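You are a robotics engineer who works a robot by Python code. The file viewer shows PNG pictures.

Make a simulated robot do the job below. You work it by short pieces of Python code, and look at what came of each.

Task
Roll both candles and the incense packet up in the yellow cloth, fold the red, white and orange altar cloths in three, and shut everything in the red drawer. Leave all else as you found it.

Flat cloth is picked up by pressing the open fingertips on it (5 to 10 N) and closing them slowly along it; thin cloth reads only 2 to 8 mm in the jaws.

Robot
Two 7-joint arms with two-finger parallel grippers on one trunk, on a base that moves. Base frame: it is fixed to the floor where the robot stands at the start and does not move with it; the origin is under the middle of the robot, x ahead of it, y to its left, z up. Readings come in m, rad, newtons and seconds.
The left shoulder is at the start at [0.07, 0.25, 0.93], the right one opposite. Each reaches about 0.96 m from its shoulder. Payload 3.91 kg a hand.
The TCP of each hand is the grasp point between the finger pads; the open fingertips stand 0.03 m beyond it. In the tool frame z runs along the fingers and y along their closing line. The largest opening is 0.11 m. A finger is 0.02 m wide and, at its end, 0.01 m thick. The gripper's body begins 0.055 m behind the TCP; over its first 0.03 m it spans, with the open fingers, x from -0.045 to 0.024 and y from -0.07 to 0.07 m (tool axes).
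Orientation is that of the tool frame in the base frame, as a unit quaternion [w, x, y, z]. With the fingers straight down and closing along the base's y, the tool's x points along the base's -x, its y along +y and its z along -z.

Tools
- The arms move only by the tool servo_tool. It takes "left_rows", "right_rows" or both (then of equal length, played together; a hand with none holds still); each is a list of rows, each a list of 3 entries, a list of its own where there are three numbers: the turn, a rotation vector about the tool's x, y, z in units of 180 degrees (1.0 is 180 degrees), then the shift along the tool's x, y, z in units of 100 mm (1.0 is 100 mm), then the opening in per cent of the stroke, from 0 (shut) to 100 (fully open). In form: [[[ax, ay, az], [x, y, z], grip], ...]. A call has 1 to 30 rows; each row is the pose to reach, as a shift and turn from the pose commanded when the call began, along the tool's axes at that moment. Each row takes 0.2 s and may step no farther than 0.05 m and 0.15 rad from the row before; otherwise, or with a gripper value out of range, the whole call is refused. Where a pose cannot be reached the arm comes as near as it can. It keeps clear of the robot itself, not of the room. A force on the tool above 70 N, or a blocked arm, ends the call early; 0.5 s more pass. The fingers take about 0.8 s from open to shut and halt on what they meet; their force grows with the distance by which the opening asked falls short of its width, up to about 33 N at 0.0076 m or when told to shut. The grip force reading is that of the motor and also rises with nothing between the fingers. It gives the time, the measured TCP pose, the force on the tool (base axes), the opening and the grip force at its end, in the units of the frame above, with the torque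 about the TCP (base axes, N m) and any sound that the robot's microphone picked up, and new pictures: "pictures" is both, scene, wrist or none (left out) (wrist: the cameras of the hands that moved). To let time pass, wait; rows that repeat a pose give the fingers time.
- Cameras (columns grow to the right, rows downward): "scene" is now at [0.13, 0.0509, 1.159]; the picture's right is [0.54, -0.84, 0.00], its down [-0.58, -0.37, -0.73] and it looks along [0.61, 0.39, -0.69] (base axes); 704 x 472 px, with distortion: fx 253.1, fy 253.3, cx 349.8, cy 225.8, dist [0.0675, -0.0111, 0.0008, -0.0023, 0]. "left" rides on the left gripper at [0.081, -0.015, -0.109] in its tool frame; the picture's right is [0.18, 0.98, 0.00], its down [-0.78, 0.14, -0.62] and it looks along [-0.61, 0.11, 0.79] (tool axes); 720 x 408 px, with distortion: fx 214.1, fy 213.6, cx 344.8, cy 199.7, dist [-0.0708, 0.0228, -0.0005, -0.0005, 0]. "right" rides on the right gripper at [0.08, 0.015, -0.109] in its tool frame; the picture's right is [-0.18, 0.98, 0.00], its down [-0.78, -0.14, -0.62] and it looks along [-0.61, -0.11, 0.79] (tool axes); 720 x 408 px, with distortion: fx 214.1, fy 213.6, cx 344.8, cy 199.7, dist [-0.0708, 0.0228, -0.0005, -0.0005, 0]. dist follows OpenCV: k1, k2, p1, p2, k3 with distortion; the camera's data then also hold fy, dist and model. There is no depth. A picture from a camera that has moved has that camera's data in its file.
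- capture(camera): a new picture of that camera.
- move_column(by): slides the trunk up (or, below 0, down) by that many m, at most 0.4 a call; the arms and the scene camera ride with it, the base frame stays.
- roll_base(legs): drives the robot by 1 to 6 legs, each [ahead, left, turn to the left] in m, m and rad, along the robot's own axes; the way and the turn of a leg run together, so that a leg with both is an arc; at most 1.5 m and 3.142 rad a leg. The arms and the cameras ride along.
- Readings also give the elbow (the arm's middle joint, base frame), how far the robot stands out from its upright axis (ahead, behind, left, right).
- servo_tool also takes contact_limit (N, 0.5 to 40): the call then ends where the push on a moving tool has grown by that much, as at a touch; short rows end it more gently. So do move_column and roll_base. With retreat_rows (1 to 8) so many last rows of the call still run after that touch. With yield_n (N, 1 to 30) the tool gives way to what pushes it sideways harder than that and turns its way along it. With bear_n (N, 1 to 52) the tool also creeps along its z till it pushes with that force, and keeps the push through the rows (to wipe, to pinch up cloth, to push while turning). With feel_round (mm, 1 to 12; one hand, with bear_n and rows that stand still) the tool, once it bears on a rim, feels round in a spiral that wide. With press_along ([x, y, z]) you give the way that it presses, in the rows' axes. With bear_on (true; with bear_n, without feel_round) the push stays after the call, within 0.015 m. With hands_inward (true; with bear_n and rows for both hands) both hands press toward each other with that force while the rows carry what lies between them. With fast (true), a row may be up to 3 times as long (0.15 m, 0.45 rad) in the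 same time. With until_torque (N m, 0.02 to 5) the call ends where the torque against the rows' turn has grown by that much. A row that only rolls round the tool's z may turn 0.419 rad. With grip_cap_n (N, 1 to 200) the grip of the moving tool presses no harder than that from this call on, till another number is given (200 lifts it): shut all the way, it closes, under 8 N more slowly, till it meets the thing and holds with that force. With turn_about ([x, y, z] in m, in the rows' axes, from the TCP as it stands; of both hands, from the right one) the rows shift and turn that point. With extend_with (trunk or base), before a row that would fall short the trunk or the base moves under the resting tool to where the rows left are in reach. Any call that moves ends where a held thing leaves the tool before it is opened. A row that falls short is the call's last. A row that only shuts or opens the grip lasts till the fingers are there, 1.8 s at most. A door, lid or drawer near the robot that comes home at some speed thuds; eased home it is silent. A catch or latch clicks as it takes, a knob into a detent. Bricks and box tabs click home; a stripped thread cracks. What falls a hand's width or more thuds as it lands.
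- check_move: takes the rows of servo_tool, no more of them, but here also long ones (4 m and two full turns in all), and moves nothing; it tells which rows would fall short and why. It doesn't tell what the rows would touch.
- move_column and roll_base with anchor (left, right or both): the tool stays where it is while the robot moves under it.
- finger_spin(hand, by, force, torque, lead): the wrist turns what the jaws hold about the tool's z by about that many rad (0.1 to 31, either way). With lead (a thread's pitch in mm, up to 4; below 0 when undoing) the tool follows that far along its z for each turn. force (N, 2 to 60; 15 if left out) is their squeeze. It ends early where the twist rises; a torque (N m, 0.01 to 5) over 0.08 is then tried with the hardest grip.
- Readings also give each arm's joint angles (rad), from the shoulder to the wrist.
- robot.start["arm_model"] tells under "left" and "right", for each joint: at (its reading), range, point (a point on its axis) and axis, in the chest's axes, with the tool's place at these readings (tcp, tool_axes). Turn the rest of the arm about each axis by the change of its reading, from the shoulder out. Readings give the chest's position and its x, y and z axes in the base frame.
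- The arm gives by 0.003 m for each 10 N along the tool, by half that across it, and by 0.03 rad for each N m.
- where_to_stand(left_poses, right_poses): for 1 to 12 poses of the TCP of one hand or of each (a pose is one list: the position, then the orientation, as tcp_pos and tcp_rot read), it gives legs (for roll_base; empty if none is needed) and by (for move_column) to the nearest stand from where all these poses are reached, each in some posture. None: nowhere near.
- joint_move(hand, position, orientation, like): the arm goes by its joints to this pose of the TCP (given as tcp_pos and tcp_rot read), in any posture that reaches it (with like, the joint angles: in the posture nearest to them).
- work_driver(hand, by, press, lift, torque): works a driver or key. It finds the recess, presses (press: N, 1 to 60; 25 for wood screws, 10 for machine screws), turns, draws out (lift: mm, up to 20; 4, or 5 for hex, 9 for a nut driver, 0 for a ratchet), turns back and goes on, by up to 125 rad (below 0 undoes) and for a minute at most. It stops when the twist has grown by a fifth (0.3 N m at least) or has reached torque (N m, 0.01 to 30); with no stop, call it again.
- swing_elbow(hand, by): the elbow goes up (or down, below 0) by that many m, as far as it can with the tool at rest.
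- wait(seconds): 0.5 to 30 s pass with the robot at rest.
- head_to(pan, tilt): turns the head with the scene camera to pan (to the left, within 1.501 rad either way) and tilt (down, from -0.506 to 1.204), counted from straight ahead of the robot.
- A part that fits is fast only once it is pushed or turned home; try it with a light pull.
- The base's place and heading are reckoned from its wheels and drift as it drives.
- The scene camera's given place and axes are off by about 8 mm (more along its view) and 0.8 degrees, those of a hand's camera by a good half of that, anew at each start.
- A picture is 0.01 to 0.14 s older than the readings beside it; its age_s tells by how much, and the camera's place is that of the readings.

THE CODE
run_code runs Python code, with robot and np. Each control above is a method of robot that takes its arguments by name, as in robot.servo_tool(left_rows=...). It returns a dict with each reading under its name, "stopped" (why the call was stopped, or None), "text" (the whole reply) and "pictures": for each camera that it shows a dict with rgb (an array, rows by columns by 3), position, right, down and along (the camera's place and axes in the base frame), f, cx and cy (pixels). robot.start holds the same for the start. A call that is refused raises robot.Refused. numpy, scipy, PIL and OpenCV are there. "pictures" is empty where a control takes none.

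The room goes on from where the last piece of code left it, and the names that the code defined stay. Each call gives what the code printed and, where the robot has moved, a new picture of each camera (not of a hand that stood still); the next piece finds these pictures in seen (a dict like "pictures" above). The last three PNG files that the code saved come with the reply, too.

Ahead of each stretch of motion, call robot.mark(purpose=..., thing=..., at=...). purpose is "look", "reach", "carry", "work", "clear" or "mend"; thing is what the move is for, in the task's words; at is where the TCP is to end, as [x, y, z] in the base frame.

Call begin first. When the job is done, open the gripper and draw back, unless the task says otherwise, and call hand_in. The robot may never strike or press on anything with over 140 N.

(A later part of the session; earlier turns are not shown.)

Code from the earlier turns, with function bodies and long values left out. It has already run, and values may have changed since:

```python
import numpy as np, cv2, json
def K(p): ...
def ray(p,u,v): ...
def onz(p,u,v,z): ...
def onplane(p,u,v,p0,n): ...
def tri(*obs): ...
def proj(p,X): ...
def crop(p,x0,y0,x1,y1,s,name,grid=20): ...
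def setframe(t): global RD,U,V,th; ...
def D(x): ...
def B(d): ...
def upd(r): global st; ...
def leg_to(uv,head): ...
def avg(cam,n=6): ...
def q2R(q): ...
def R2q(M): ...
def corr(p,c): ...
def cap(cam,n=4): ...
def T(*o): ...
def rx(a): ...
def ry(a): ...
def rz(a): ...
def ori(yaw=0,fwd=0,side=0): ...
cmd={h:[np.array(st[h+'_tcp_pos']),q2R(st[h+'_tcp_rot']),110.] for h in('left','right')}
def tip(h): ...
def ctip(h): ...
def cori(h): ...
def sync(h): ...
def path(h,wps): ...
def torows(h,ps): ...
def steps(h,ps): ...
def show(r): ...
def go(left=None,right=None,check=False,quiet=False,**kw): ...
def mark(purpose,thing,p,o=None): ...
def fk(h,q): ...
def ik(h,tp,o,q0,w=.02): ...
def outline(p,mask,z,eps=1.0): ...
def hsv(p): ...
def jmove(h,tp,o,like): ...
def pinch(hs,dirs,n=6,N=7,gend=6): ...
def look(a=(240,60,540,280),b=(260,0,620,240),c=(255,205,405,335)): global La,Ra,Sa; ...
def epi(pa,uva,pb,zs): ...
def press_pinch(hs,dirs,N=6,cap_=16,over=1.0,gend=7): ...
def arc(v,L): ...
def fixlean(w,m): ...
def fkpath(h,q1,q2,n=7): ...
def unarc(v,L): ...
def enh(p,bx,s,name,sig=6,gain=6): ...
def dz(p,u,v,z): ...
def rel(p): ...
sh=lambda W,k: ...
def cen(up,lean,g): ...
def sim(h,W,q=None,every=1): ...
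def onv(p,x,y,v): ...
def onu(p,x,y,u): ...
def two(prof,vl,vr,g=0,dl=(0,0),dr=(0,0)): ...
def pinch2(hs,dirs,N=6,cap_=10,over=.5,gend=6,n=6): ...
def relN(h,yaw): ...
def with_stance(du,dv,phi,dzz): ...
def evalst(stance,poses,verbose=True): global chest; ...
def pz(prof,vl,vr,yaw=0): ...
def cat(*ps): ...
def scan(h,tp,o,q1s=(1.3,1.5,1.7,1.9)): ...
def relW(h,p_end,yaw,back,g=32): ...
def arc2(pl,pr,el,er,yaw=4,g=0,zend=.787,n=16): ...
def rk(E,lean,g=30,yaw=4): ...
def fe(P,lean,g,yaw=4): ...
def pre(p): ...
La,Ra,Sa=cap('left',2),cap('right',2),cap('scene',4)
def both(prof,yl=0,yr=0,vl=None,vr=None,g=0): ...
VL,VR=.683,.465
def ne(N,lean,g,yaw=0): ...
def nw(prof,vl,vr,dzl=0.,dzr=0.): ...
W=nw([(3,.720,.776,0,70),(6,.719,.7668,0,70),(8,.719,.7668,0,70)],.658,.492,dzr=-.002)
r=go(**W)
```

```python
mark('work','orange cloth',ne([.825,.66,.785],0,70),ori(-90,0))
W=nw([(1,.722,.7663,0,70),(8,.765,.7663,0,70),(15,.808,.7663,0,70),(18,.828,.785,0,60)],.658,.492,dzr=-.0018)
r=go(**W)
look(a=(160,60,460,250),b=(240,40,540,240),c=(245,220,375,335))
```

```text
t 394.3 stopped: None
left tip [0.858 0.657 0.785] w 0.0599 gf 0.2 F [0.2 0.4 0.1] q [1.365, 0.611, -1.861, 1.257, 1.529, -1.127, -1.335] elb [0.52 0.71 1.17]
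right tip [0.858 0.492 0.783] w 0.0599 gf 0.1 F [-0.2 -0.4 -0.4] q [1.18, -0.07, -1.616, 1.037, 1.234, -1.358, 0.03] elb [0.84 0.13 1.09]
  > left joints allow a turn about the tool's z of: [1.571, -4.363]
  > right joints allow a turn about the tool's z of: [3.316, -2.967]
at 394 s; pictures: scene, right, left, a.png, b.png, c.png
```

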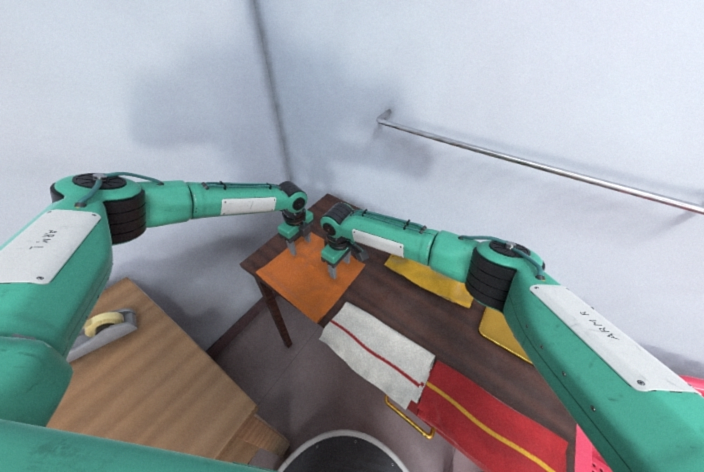

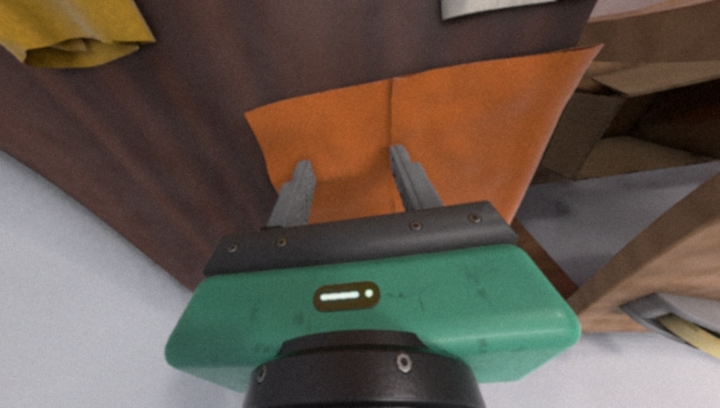

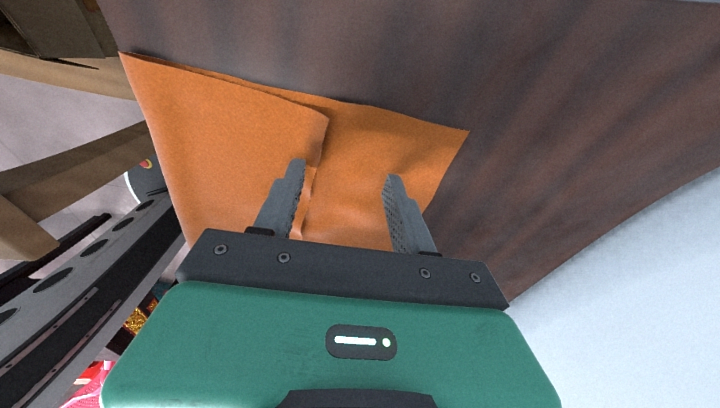

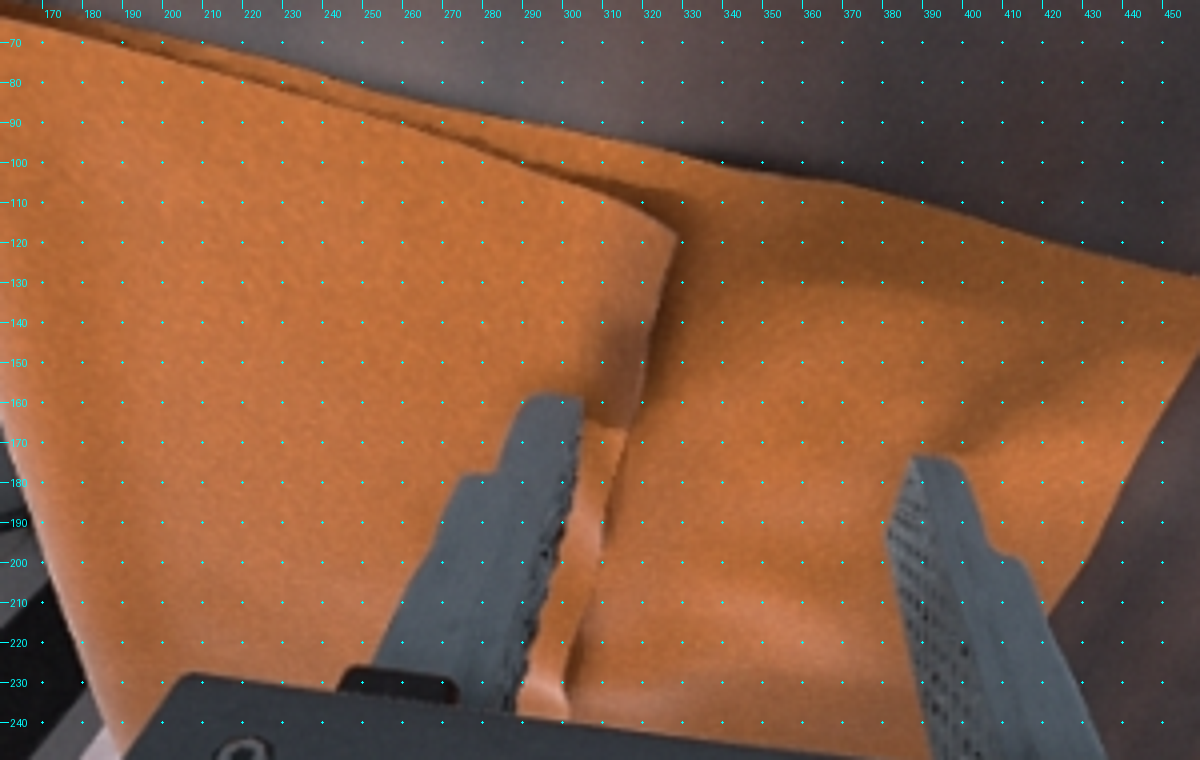

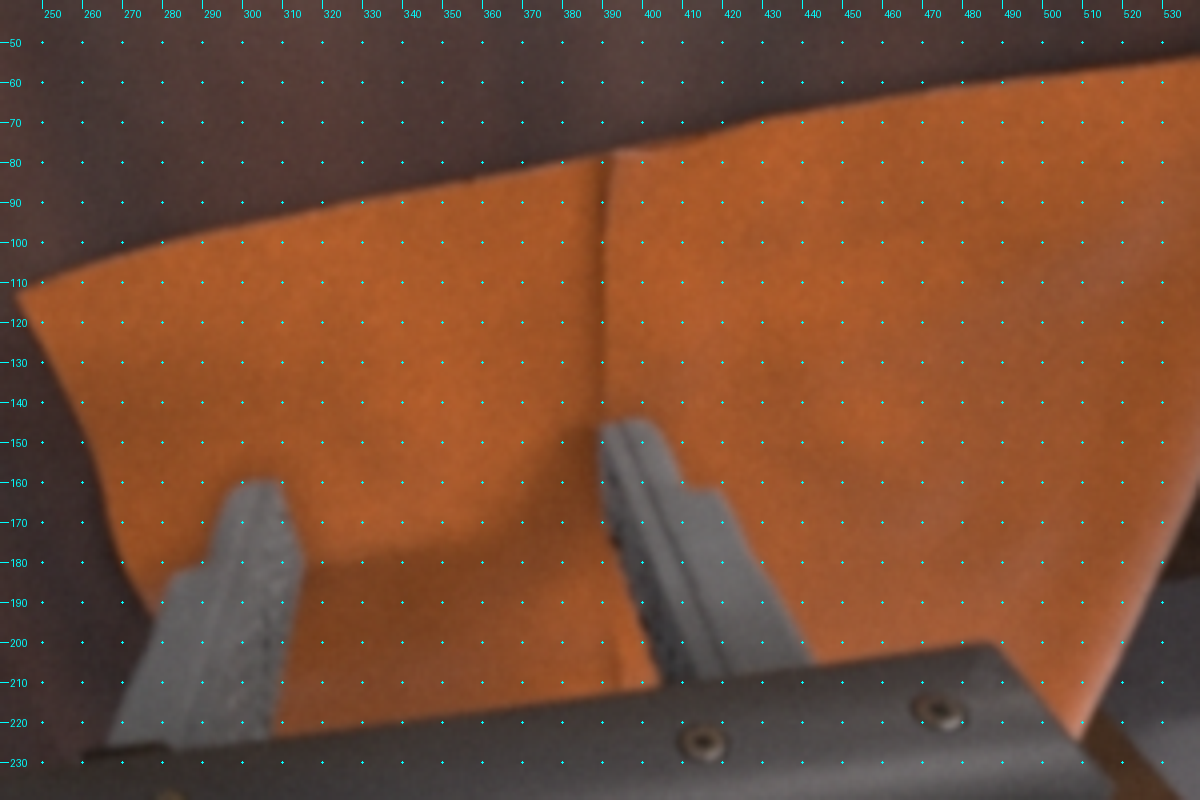

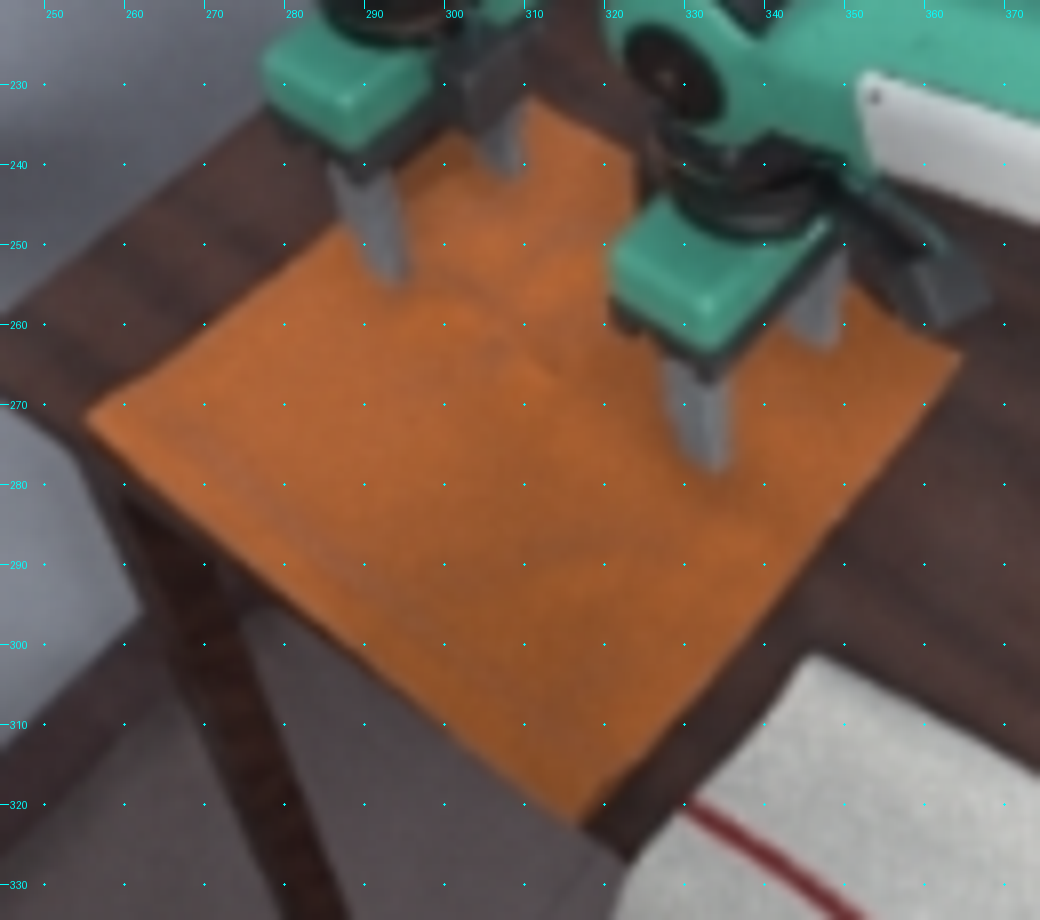

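```python
print('apex',T((Sa,255,271.5),(La,119,52)),T((Sa,316.5,323),(Ra,602,44)))
print('inner',[dz(La,*x,.768).tolist() for x in[(329,118),(316,170),(301,230)]],[dz(Ra,*x,.766).tolist() for x in[(392,78),(390,140),(395,208)]])
print('far',[dz(La,*x,.762).tolist() for x in[(469,131),(432,200)]],[dz(Ra,*x,.762).tolist() for x in[(243.5,113),(262,150),(275,188)]],dz(Sa,364.5,264,.762))
crop(La,280,90,400,250,7,'a.png',10);enh(La,(280,90,400,250),7,'b.png',4,8)
```

```text
apex (array([0.706, 0.712, 0.768]), [0.0023, 0.0023]) (array([0.689, 0.447, 0.77 ]), [0.002, 0.002])
inner [[0.8423, 0.6921, 0.768], [0.8374, 0.6481, 0.768], [0.8289, 0.5748, 0.768]] [[0.8181, 0.4443, 0.766], [0.8227, 0.4896, 0.766], [0.8224, 0.5641, 0.766]]
far [[0.95, 0.7009, 0.762], [0.9495, 0.6318, 0.762]] [[0.9322, 0.4469, 0.762], [0.931, 0.4793, 0.762], [0.9354, 0.5195, 0.762]] [0.935 0.445 0.762]
at 394 s; pictures: a.png, b.png
```

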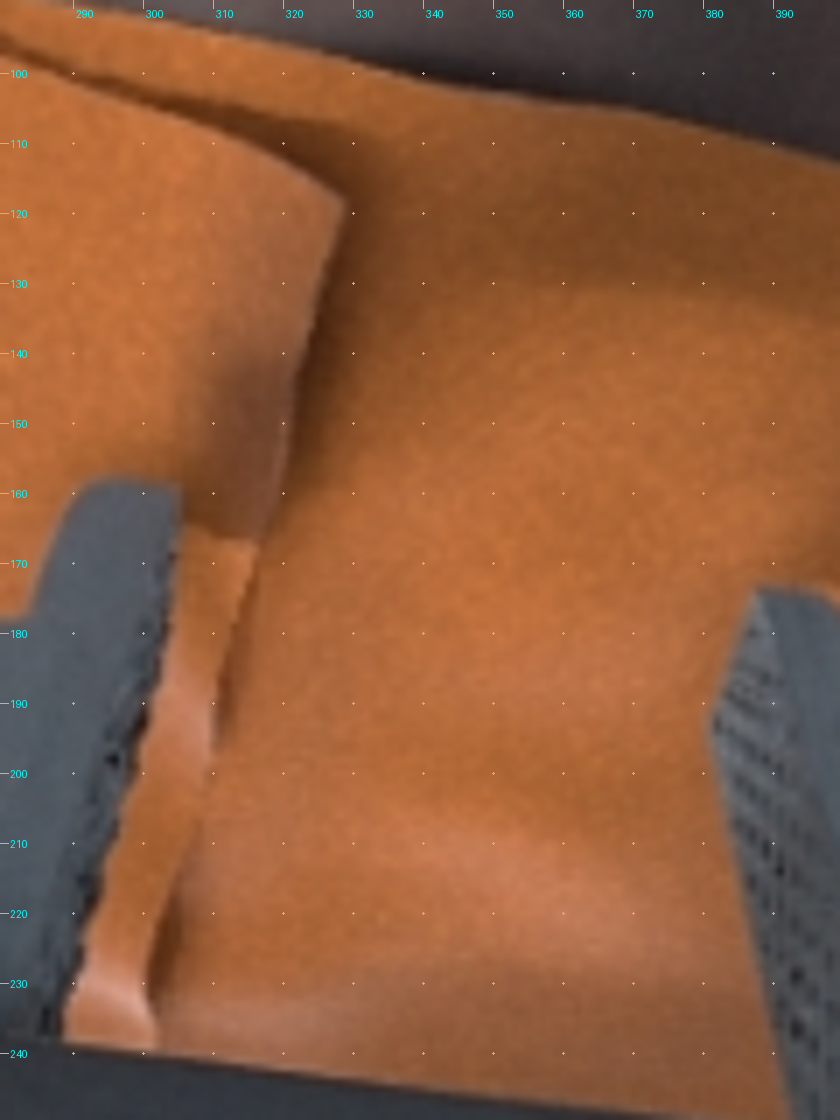

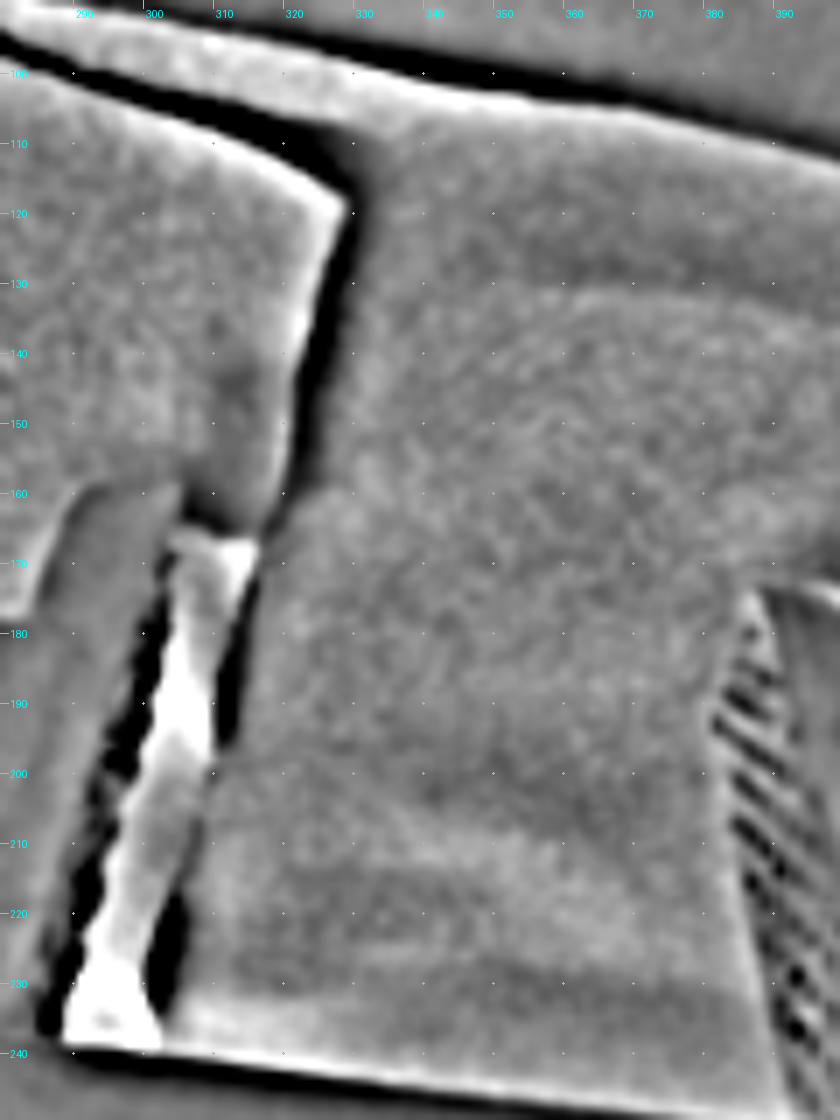

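```python
mark('mend','orange cloth',[.725,.668,.7663],ori(-90,0))
W=dict(left=[(5,[.772,.665,.788],ori(-90),24),(8,[.760,.668,.7663],None,24),(9,None,None,24),(16,[.728,.668,.7663],None,24),(17,None,None,24)],
       right=[(5,[.757,.482,.786],ori(90),24),(8,[.745,.480,.7645],None,24),(9,None,None,24),(16,[.718,.480,.7645],None,24),(17,None,None,24)])
r=go(**W)
look(a=(240,60,640,260),b=(80,40,480,240),c=(245,220,375,335))
```

```text
t 398.0 stopped: None
left tip [0.728 0.667 0.766] w 0.0241 gf 0.1 F [0.1 0.5 0.1] q [1.354, 0.897, -1.937, 1.628, 1.384, -1.044, -1.21] elb [0.42 0.76 1.18]
right tip [0.717 0.481 0.764] w 0.0237 gf 0.0 F [ 0.4 -0.5  0.2] q [1.103, -0.101, -1.696, 1.318, 1.126, -1.391, 0.367] elb [0.83 0.13 1.06]
  > left joints allow a turn about the tool's z of: [1.745, -4.189]
  > right joints allow a turn about the tool's z of: [2.967, -3.316]
at 398 s; pictures: scene, right, left, a.png, b.png, c.png
```

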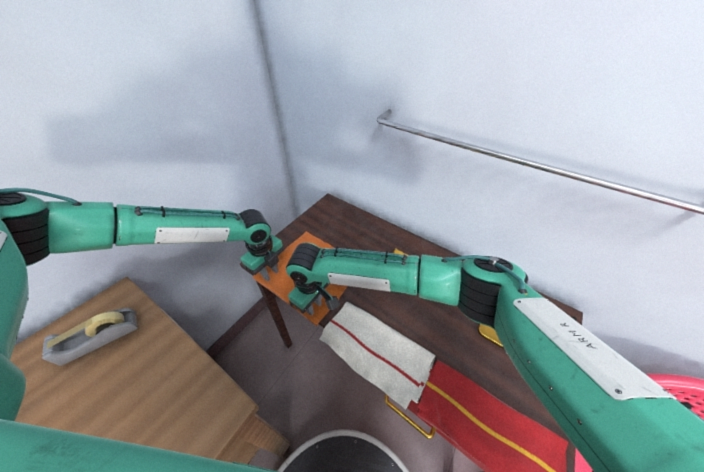

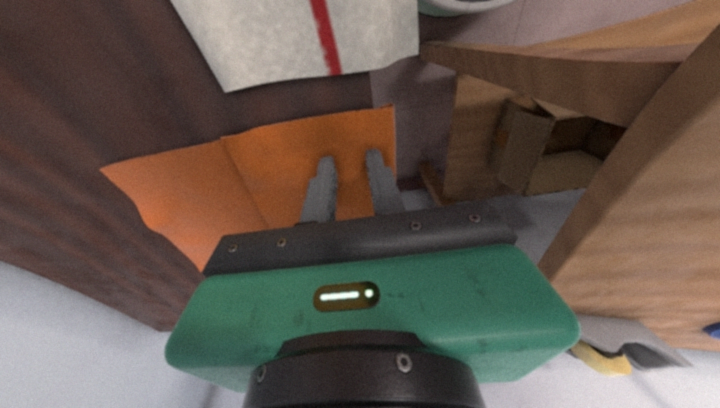

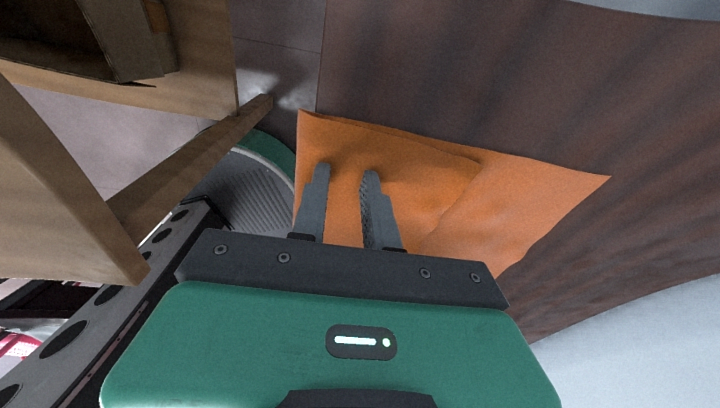

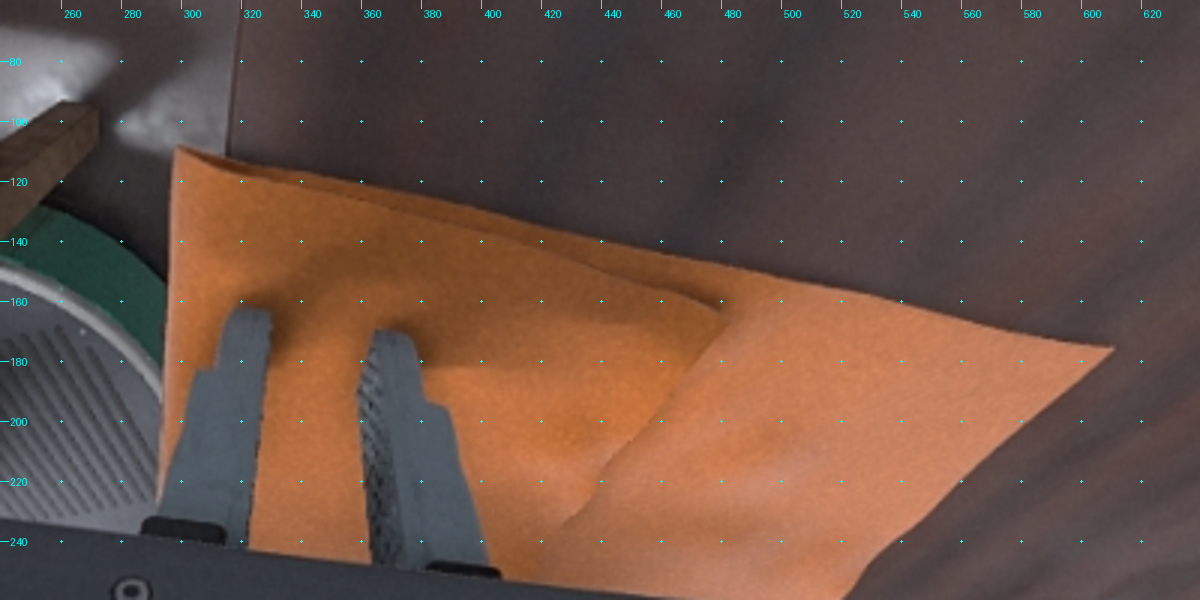

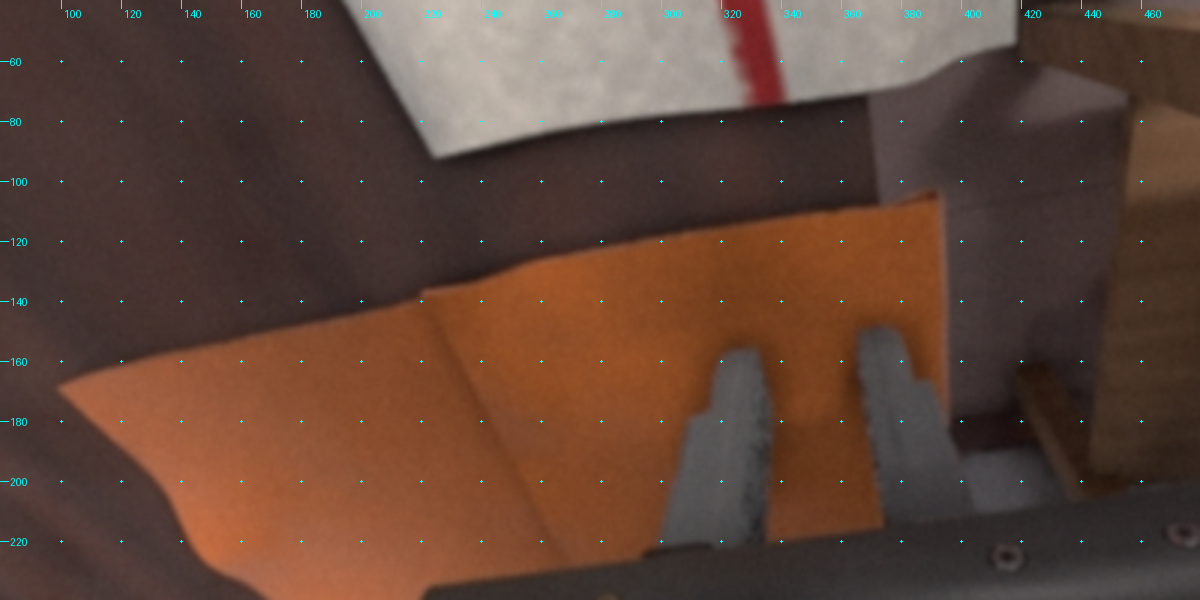

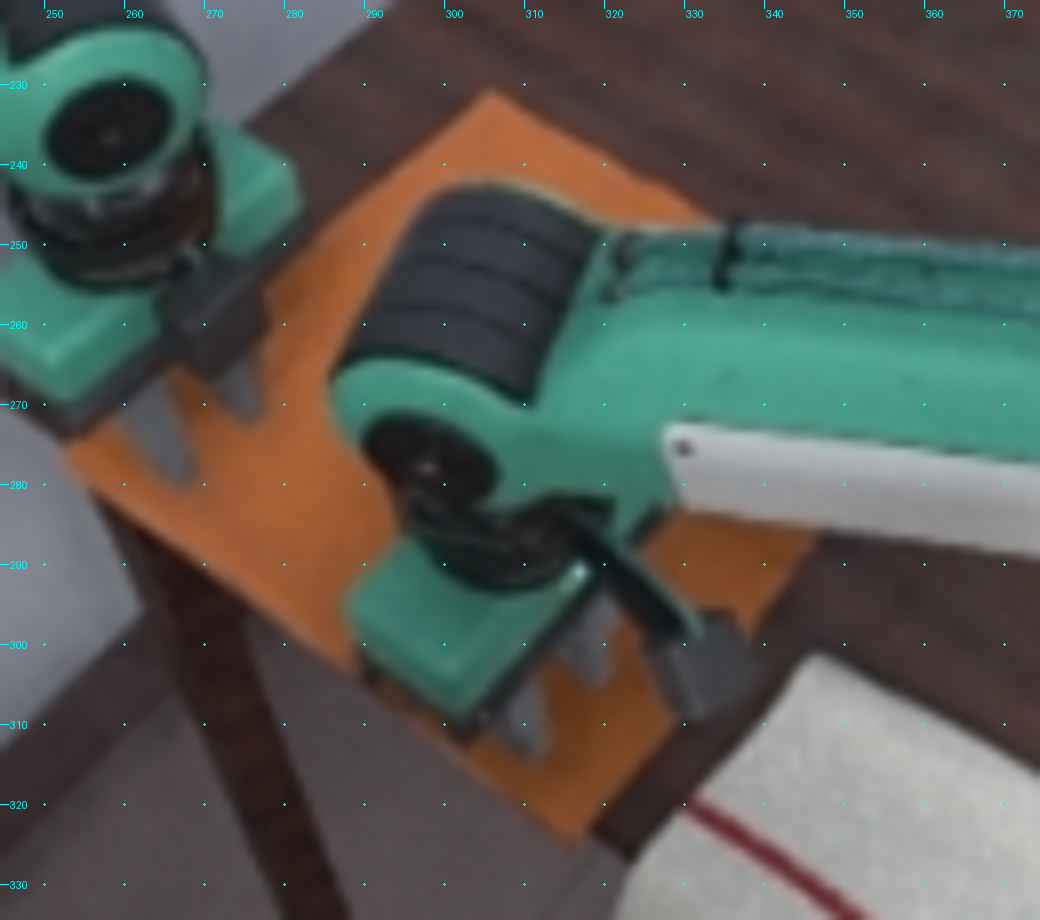

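```python
print('apex',T((Sa,252,276),(La,298,108)),T((Sa,316,325.5),(Ra,393.5,103)))
print('inner',[dz(La,*x,.766).tolist() for x in[(480,163),(450,208),(428,234)]],[dz(Ra,*x,.765).tolist() for x in[(220,137),(243,185),(266,222)]])
print('far',[dz(La,*x,.762).tolist() for x in[(611,175),(560,220)]],[dz(Ra,*x,.762).tolist() for x in[(99,168),(135,203)]],dz(Sa,306,230.5,.762))
print('edge',dz(La,315,105,.76),dz(Ra,372,100,.76))
```

```text
apex (array([0.691, 0.71 , 0.764]), [0.0019, 0.0019]) (array([0.682, 0.442, 0.771]), [0.001, 0.001])
inner [[0.8261, 0.6958, 0.766], [0.8242, 0.6514, 0.766], [0.8187, 0.6178, 0.766]] [[0.8061, 0.4438, 0.765], [0.8095, 0.4867, 0.765], [0.8082, 0.5315, 0.765]]
far [[0.9422, 0.7043, 0.762], [0.9418, 0.6535, 0.762]] [[0.9267, 0.4481, 0.762], [0.9273, 0.4873, 0.762]] [0.936 0.707 0.762]
edge [0.703 0.712 0.76 ] [0.694 0.442 0.76 ]
at 398 s; pictures: none, as the robot has not moved
```

```python
W=dict(left=[(4,[.714,.668,.7663],None,24),(7,[.716,.670,.795],None,26),(12,[.83,.676,.815],None,32),(17,[.908,.680,.780],None,32)],
       right=[(4,[.713,.480,.7645],None,24),(7,[.716,.479,.795],None,26),(12,[.83,.474,.815],None,32),(17,[.906,.471,.779],None,32)])
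mark('reach','orange cloth',[.908,.68,.765],ori(-90,0))
for h in W: sim(h,W[h],every=17)
r=go(**W)
look(a=(60,20,460,250),b=(260,20,660,240),c=(245,220,375,335))
```

```text
l 17 [0.908 0.68  0.78 ] [ 1.331  0.47  -1.822  0.95   1.602 -1.154 -1.514] 0.0 elb [0.569 0.679 1.149] wr [0.908 0.68  1.   ]
r 17 [0.906 0.471 0.779] [ 1.183 -0.031 -1.599  0.962  1.255 -1.341 -0.092] 0.0 elb [0.854 0.116 1.089] wr [0.906 0.471 0.999]
t 402.4 stopped: None
left tip [0.908 0.68  0.78 ] w 0.0311 gf 0.0 F [0.3 0.1 0.4] q [1.339, 0.483, -1.822, 0.977, 1.593, -1.154, -1.497] elb [0.56 0.68 1.15]
right tip [0.906 0.471 0.778] w 0.0329 gf 0.0 F [-0.3 -0.1  0. ] q [1.187, -0.021, -1.6, 0.99, 1.25, -1.342, -0.07] elb [0.86 0.11 1.09]
  > left joints allow a turn about the tool's z of: [1.396, -4.538]
  > right joints allow a turn about the tool's z of: [3.142, -2.793]
at 402 s; pictures: scene, right, left, a.png, b.png, c.png
```

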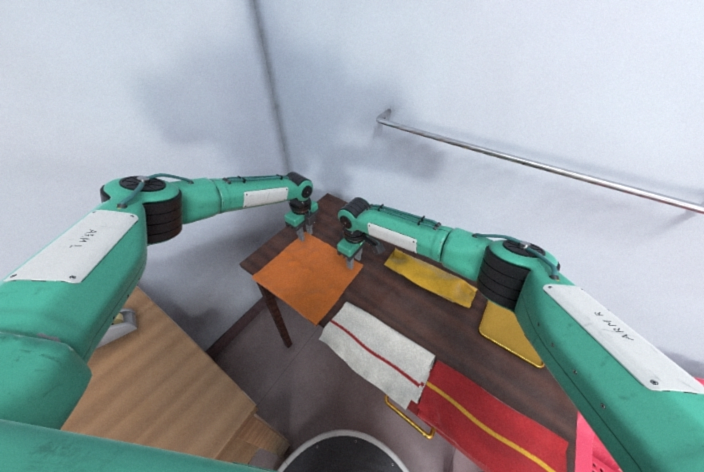

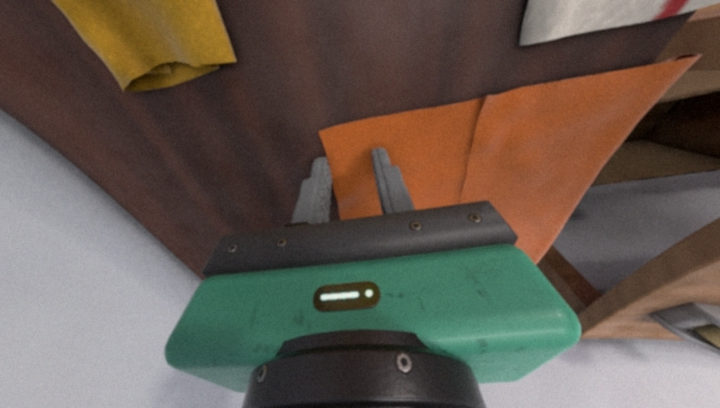

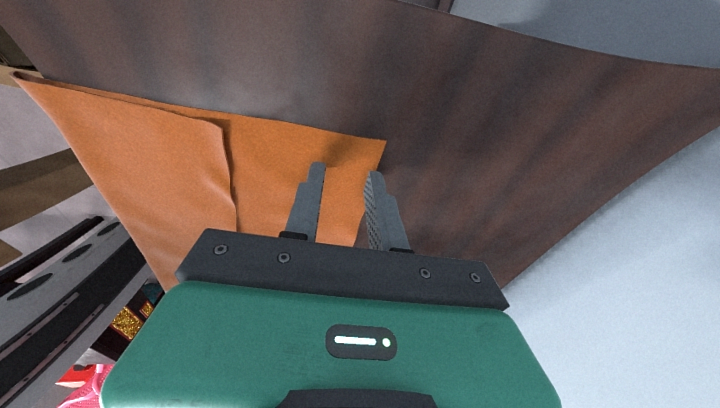

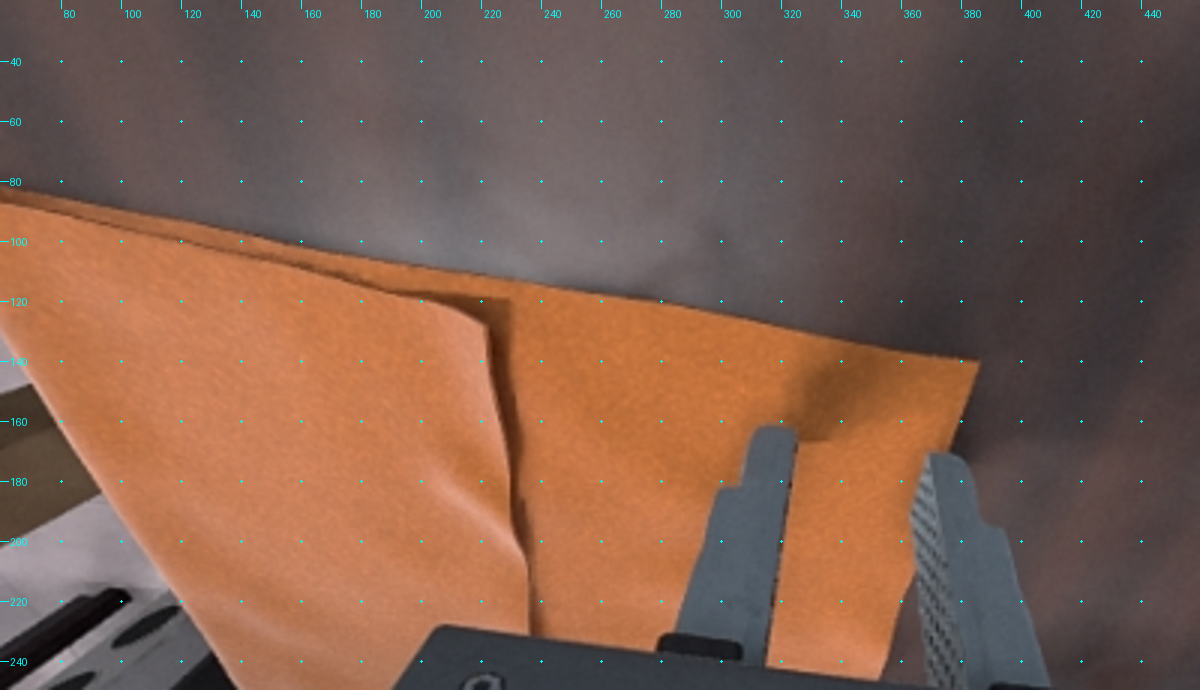

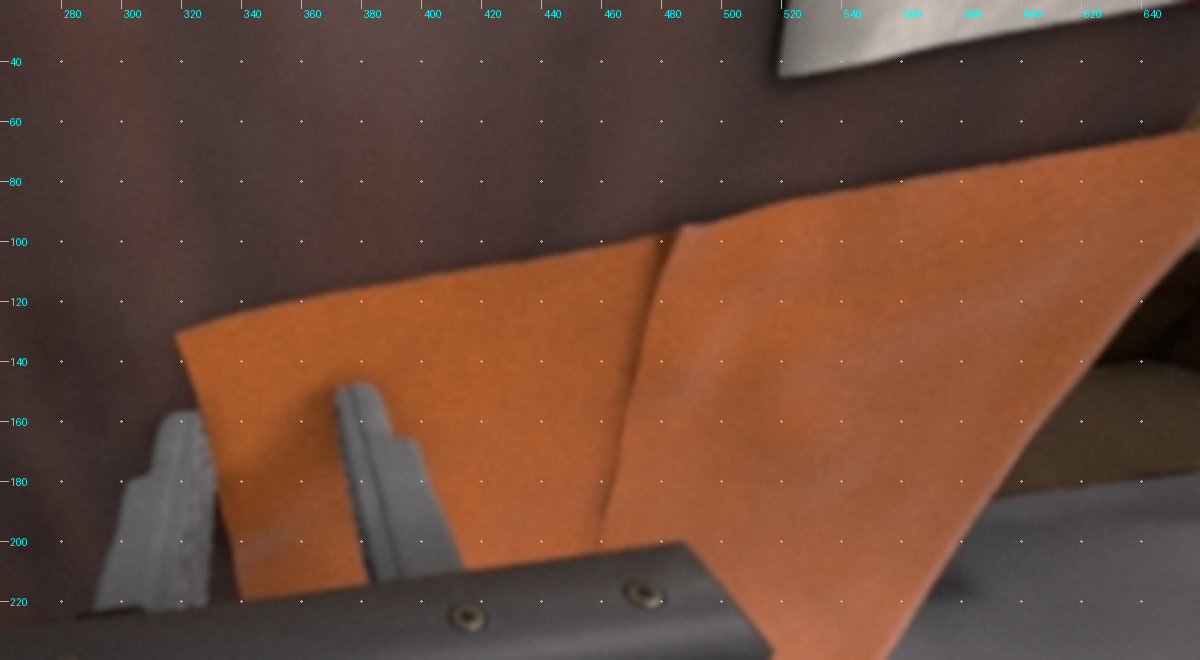

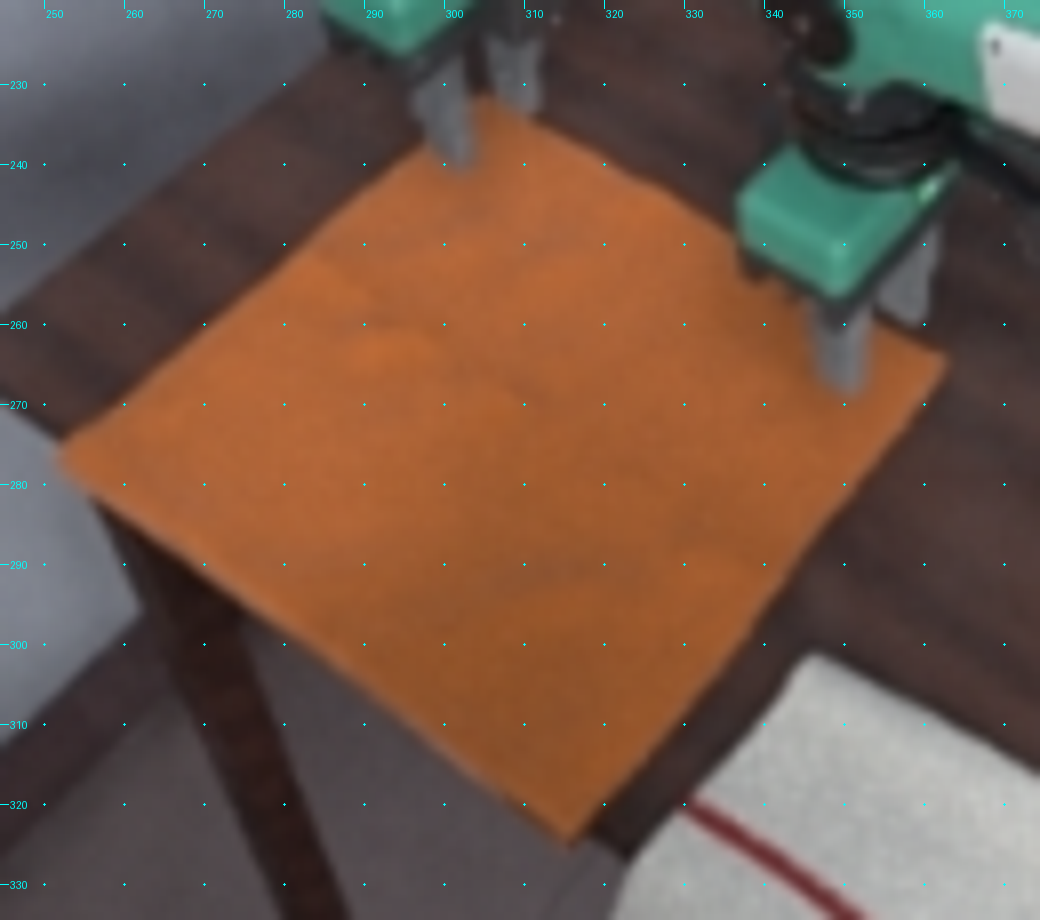

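```python
print('apex',T((Sa,251.5,276.5),(La,11,72)),T((Sa,315.7,325.5),(Ra,700,55)))
print('inner',[dz(La,*x,.768).tolist() for x in[(222,127),(229,180),(236,225)]],[dz(Ra,*x,.766).tolist() for x in[(487,95),(472,140),(461,195)]])
print('far',[dz(La,*x,.763).tolist() for x in[(386,140),(377,167),(354,240)]],[dz(Ra,*x,.762).tolist() for x in[(318,131),(327,158),(340,218)]],dz(Sa,305,231.5,.762),dz(Sa,363,264,.762))
```

```text
apex (array([0.689, 0.709, 0.763]), [0.0018, 0.0018]) (array([0.683, 0.445, 0.768]), [0.0024, 0.0024])
inner [[0.8175, 0.6976, 0.768], [0.8161, 0.6517, 0.768], [0.815, 0.5979, 0.768]] [[0.8005, 0.4445, 0.766], [0.8059, 0.4779, 0.766], [0.807, 0.5343, 0.766]]
far [[0.9371, 0.7063, 0.763], [0.9365, 0.6826, 0.763], [0.9358, 0.5924, 0.763]] [[0.9259, 0.45, 0.762], [0.9246, 0.4745, 0.762], [0.9281, 0.5456, 0.762]] [0.93  0.705 0.762] [0.932 0.448 0.762]
at 402 s; pictures: none, as the robot has not moved
```

```python
r=go(left=[(3,[.913,.681,.7655],ori(-90),32)],right=[(3,[.908,.472,.764],ori(90),32)],quiet=True);print(r['stopped'])
pl=ctip('left');pr=ctip('right');k=np.array([-.004,0,0])
r=go(left=[(3,None,None,32),(10,pl+k,None,6),(12,None,None,0)],right=[(3,None,None,32),(10,pr+k,None,6),(12,None,None,0)],bear_n=7,grip_cap_n=12)
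look(a=(280,80,460,230),b=(260,70,440,220),c=(245,220,375,335))
```

```text
None
t 408.6 stopped: None
left tip [0.91  0.68  0.766] w 0.0 gf 25.8 F [0.7 0.6 6.1] q [1.307, 0.459, -1.806, 0.927, 1.585, -1.145, -1.524] elb [0.57 0.67 1.14]
right tip [0.904 0.473 0.762] w 0.0026 gf 14.2 F [-0.6 -0.6  6.8] q [1.159, -0.038, -1.599, 0.946, 1.234, -1.319, -0.094] elb [0.85 0.12 1.08]
  > left joints allow a turn about the tool's z of: [1.396, -4.538]
  > right joints allow a turn about the tool's z of: [3.491, -2.793]
at 409 s; pictures: scene, right, left, a.png, b.png, c.png
```

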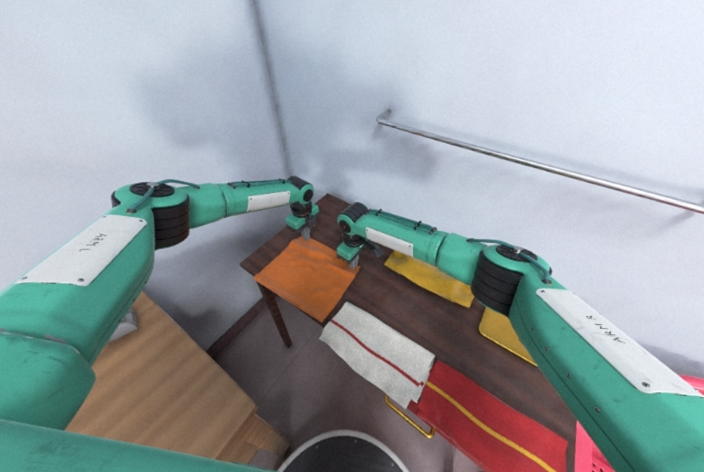

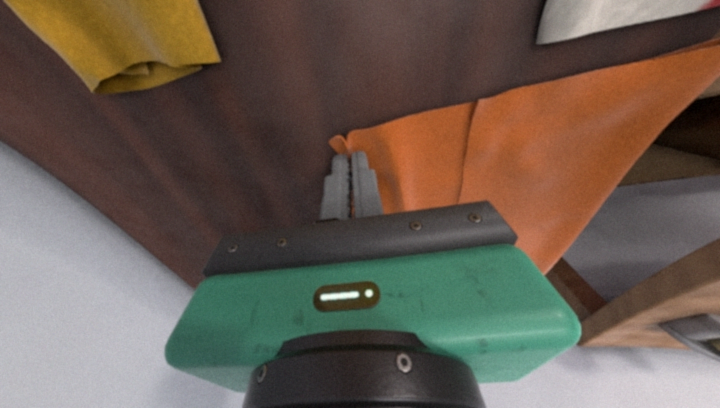

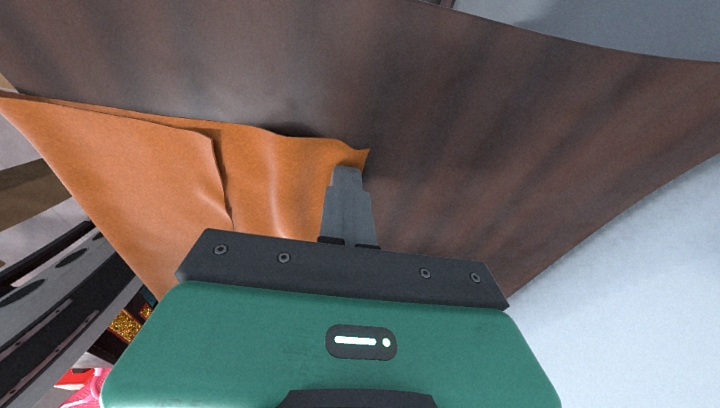

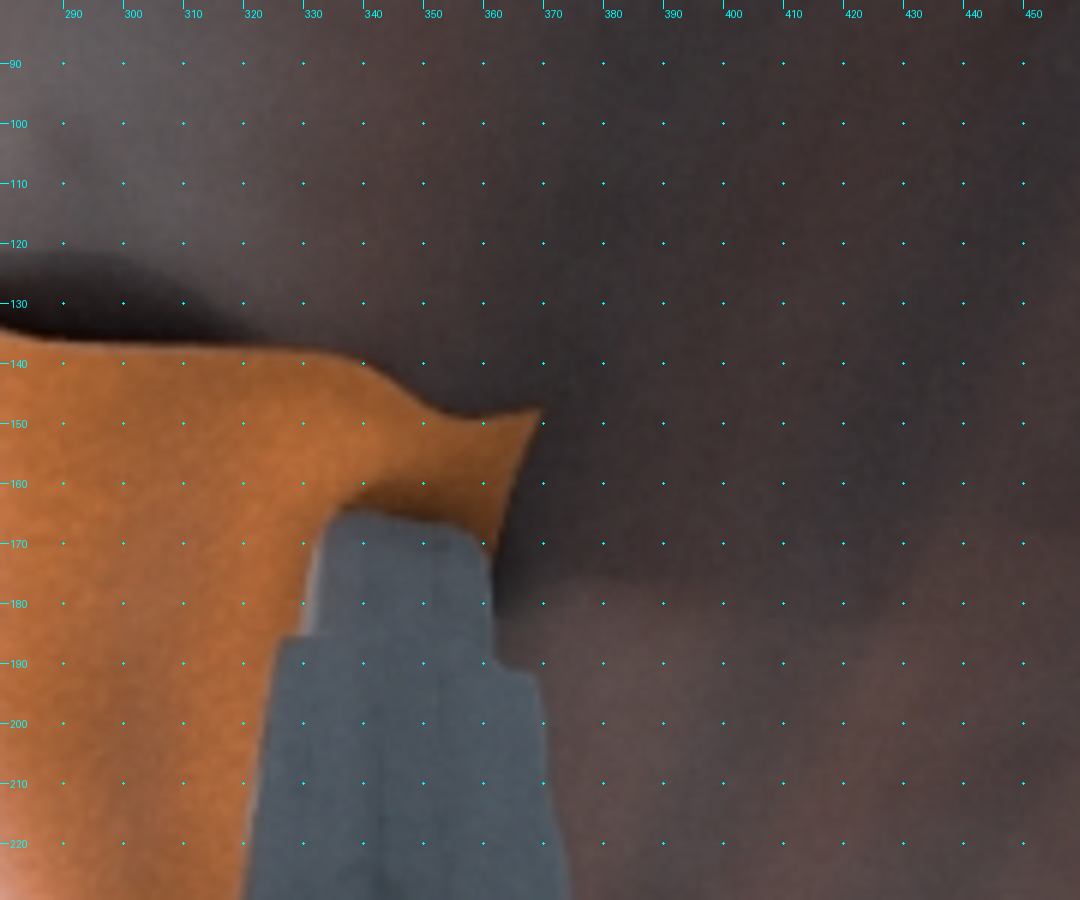

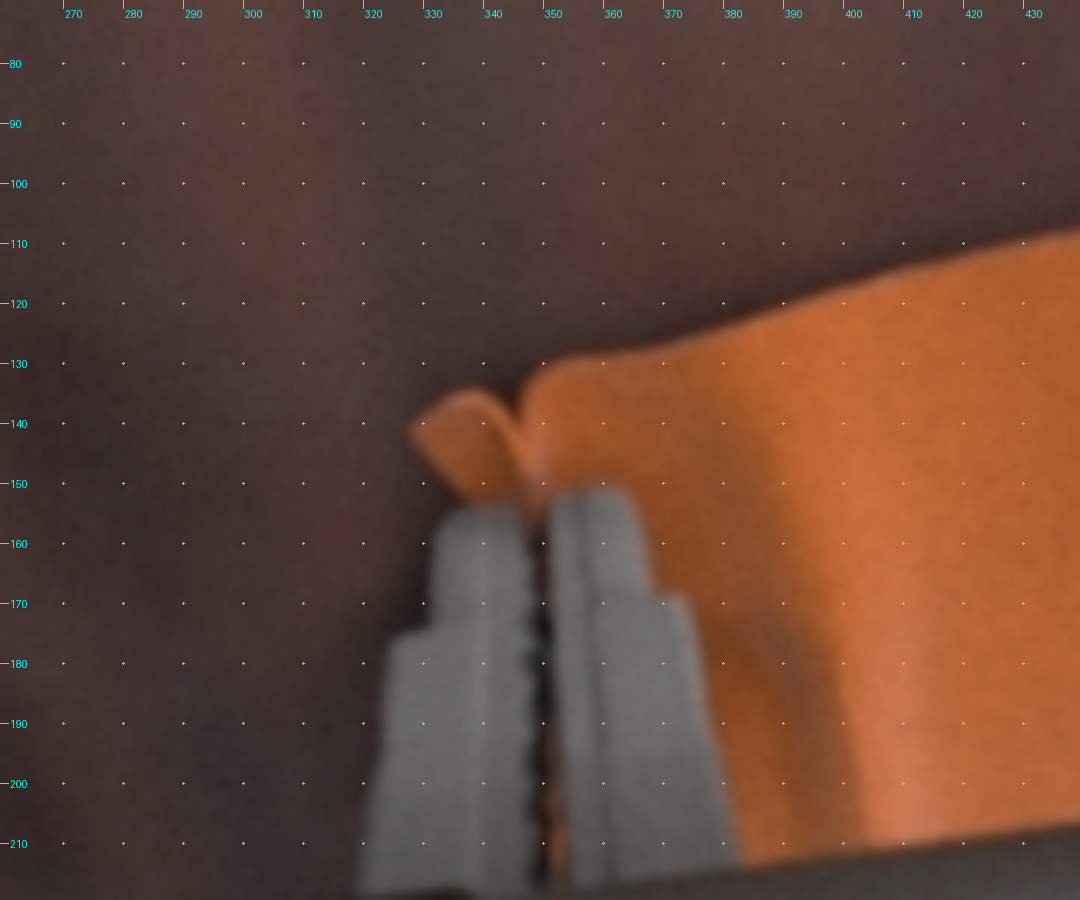

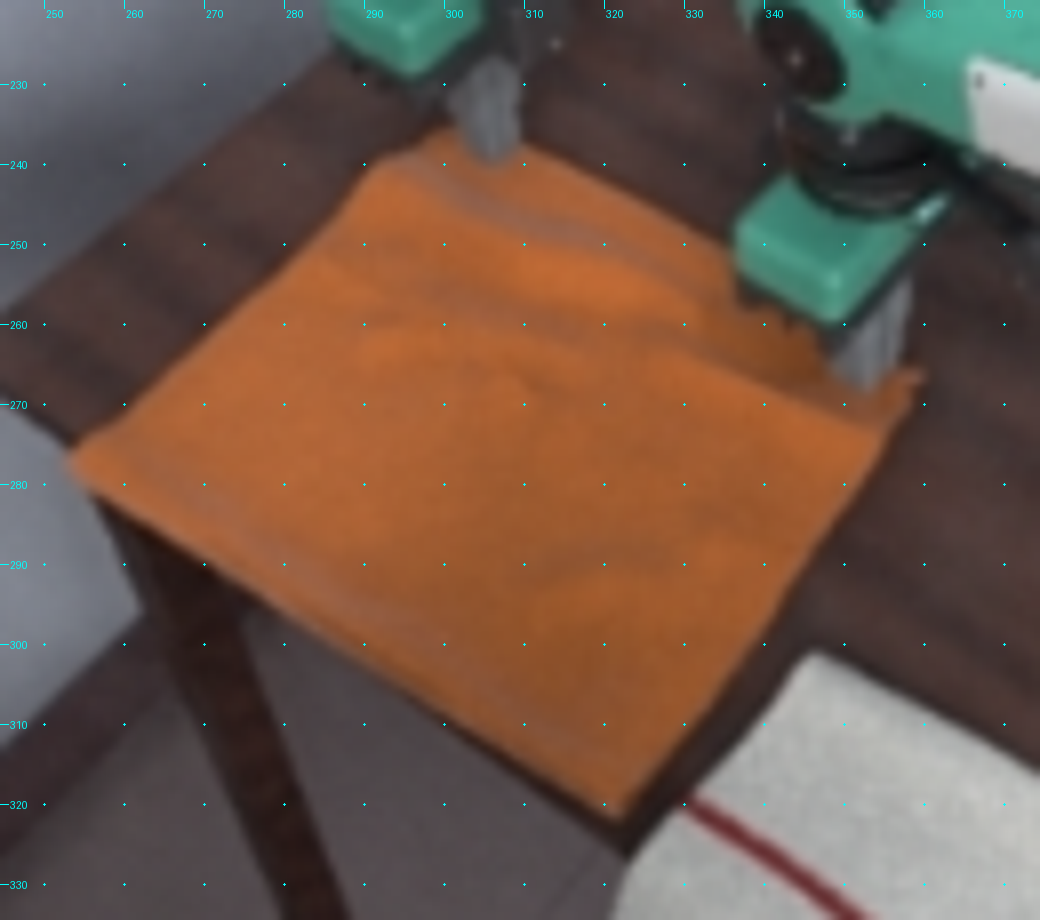

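```python
mark('mend','orange cloth',[.908,.68,.765],ori(-90,0))
sync('left')
r=go(left=[(1,[.910,.68,.778],ori(-90),4),(4,[.908,.680,.779],ori(-90,.6),36),(5,[.908,.680,.774],None,36),(7,None,None,36)],grip_cap_n=200)
t0=np.array(r['left_ft_torque']);f0=np.array(r['left_force']);sync('left')
look(a=(200,80,460,240),b=None,c=(245,220,375,335))
print((RD.T@cmd['left'][1]).round(4))
```

```text
t 410.1 stopped: None
left tip [0.907 0.68  0.771] w 0.0359 gf 0.0 F [0.3 0.2 0.5] q [1.312, 0.485, -1.798, 0.969, 1.574, -1.14, -1.499] elb [0.56 0.68 1.14]
right tip [0.904 0.473 0.762] w 0.0026 gf 14.5 F [-0.8 -1.   6.9] q [1.161, -0.038, -1.599, 0.948, 1.234, -1.321, -0.093] elb [0.85 0.12 1.08]
  > left joints allow a turn about the tool's z of: [1.396, -4.538]
[[-0.007  1.     0.012]
 [ 1.     0.007 -0.003]
 [-0.003  0.012 -1.   ]]
at 410 s; pictures: scene, left, a.png, c.png
```

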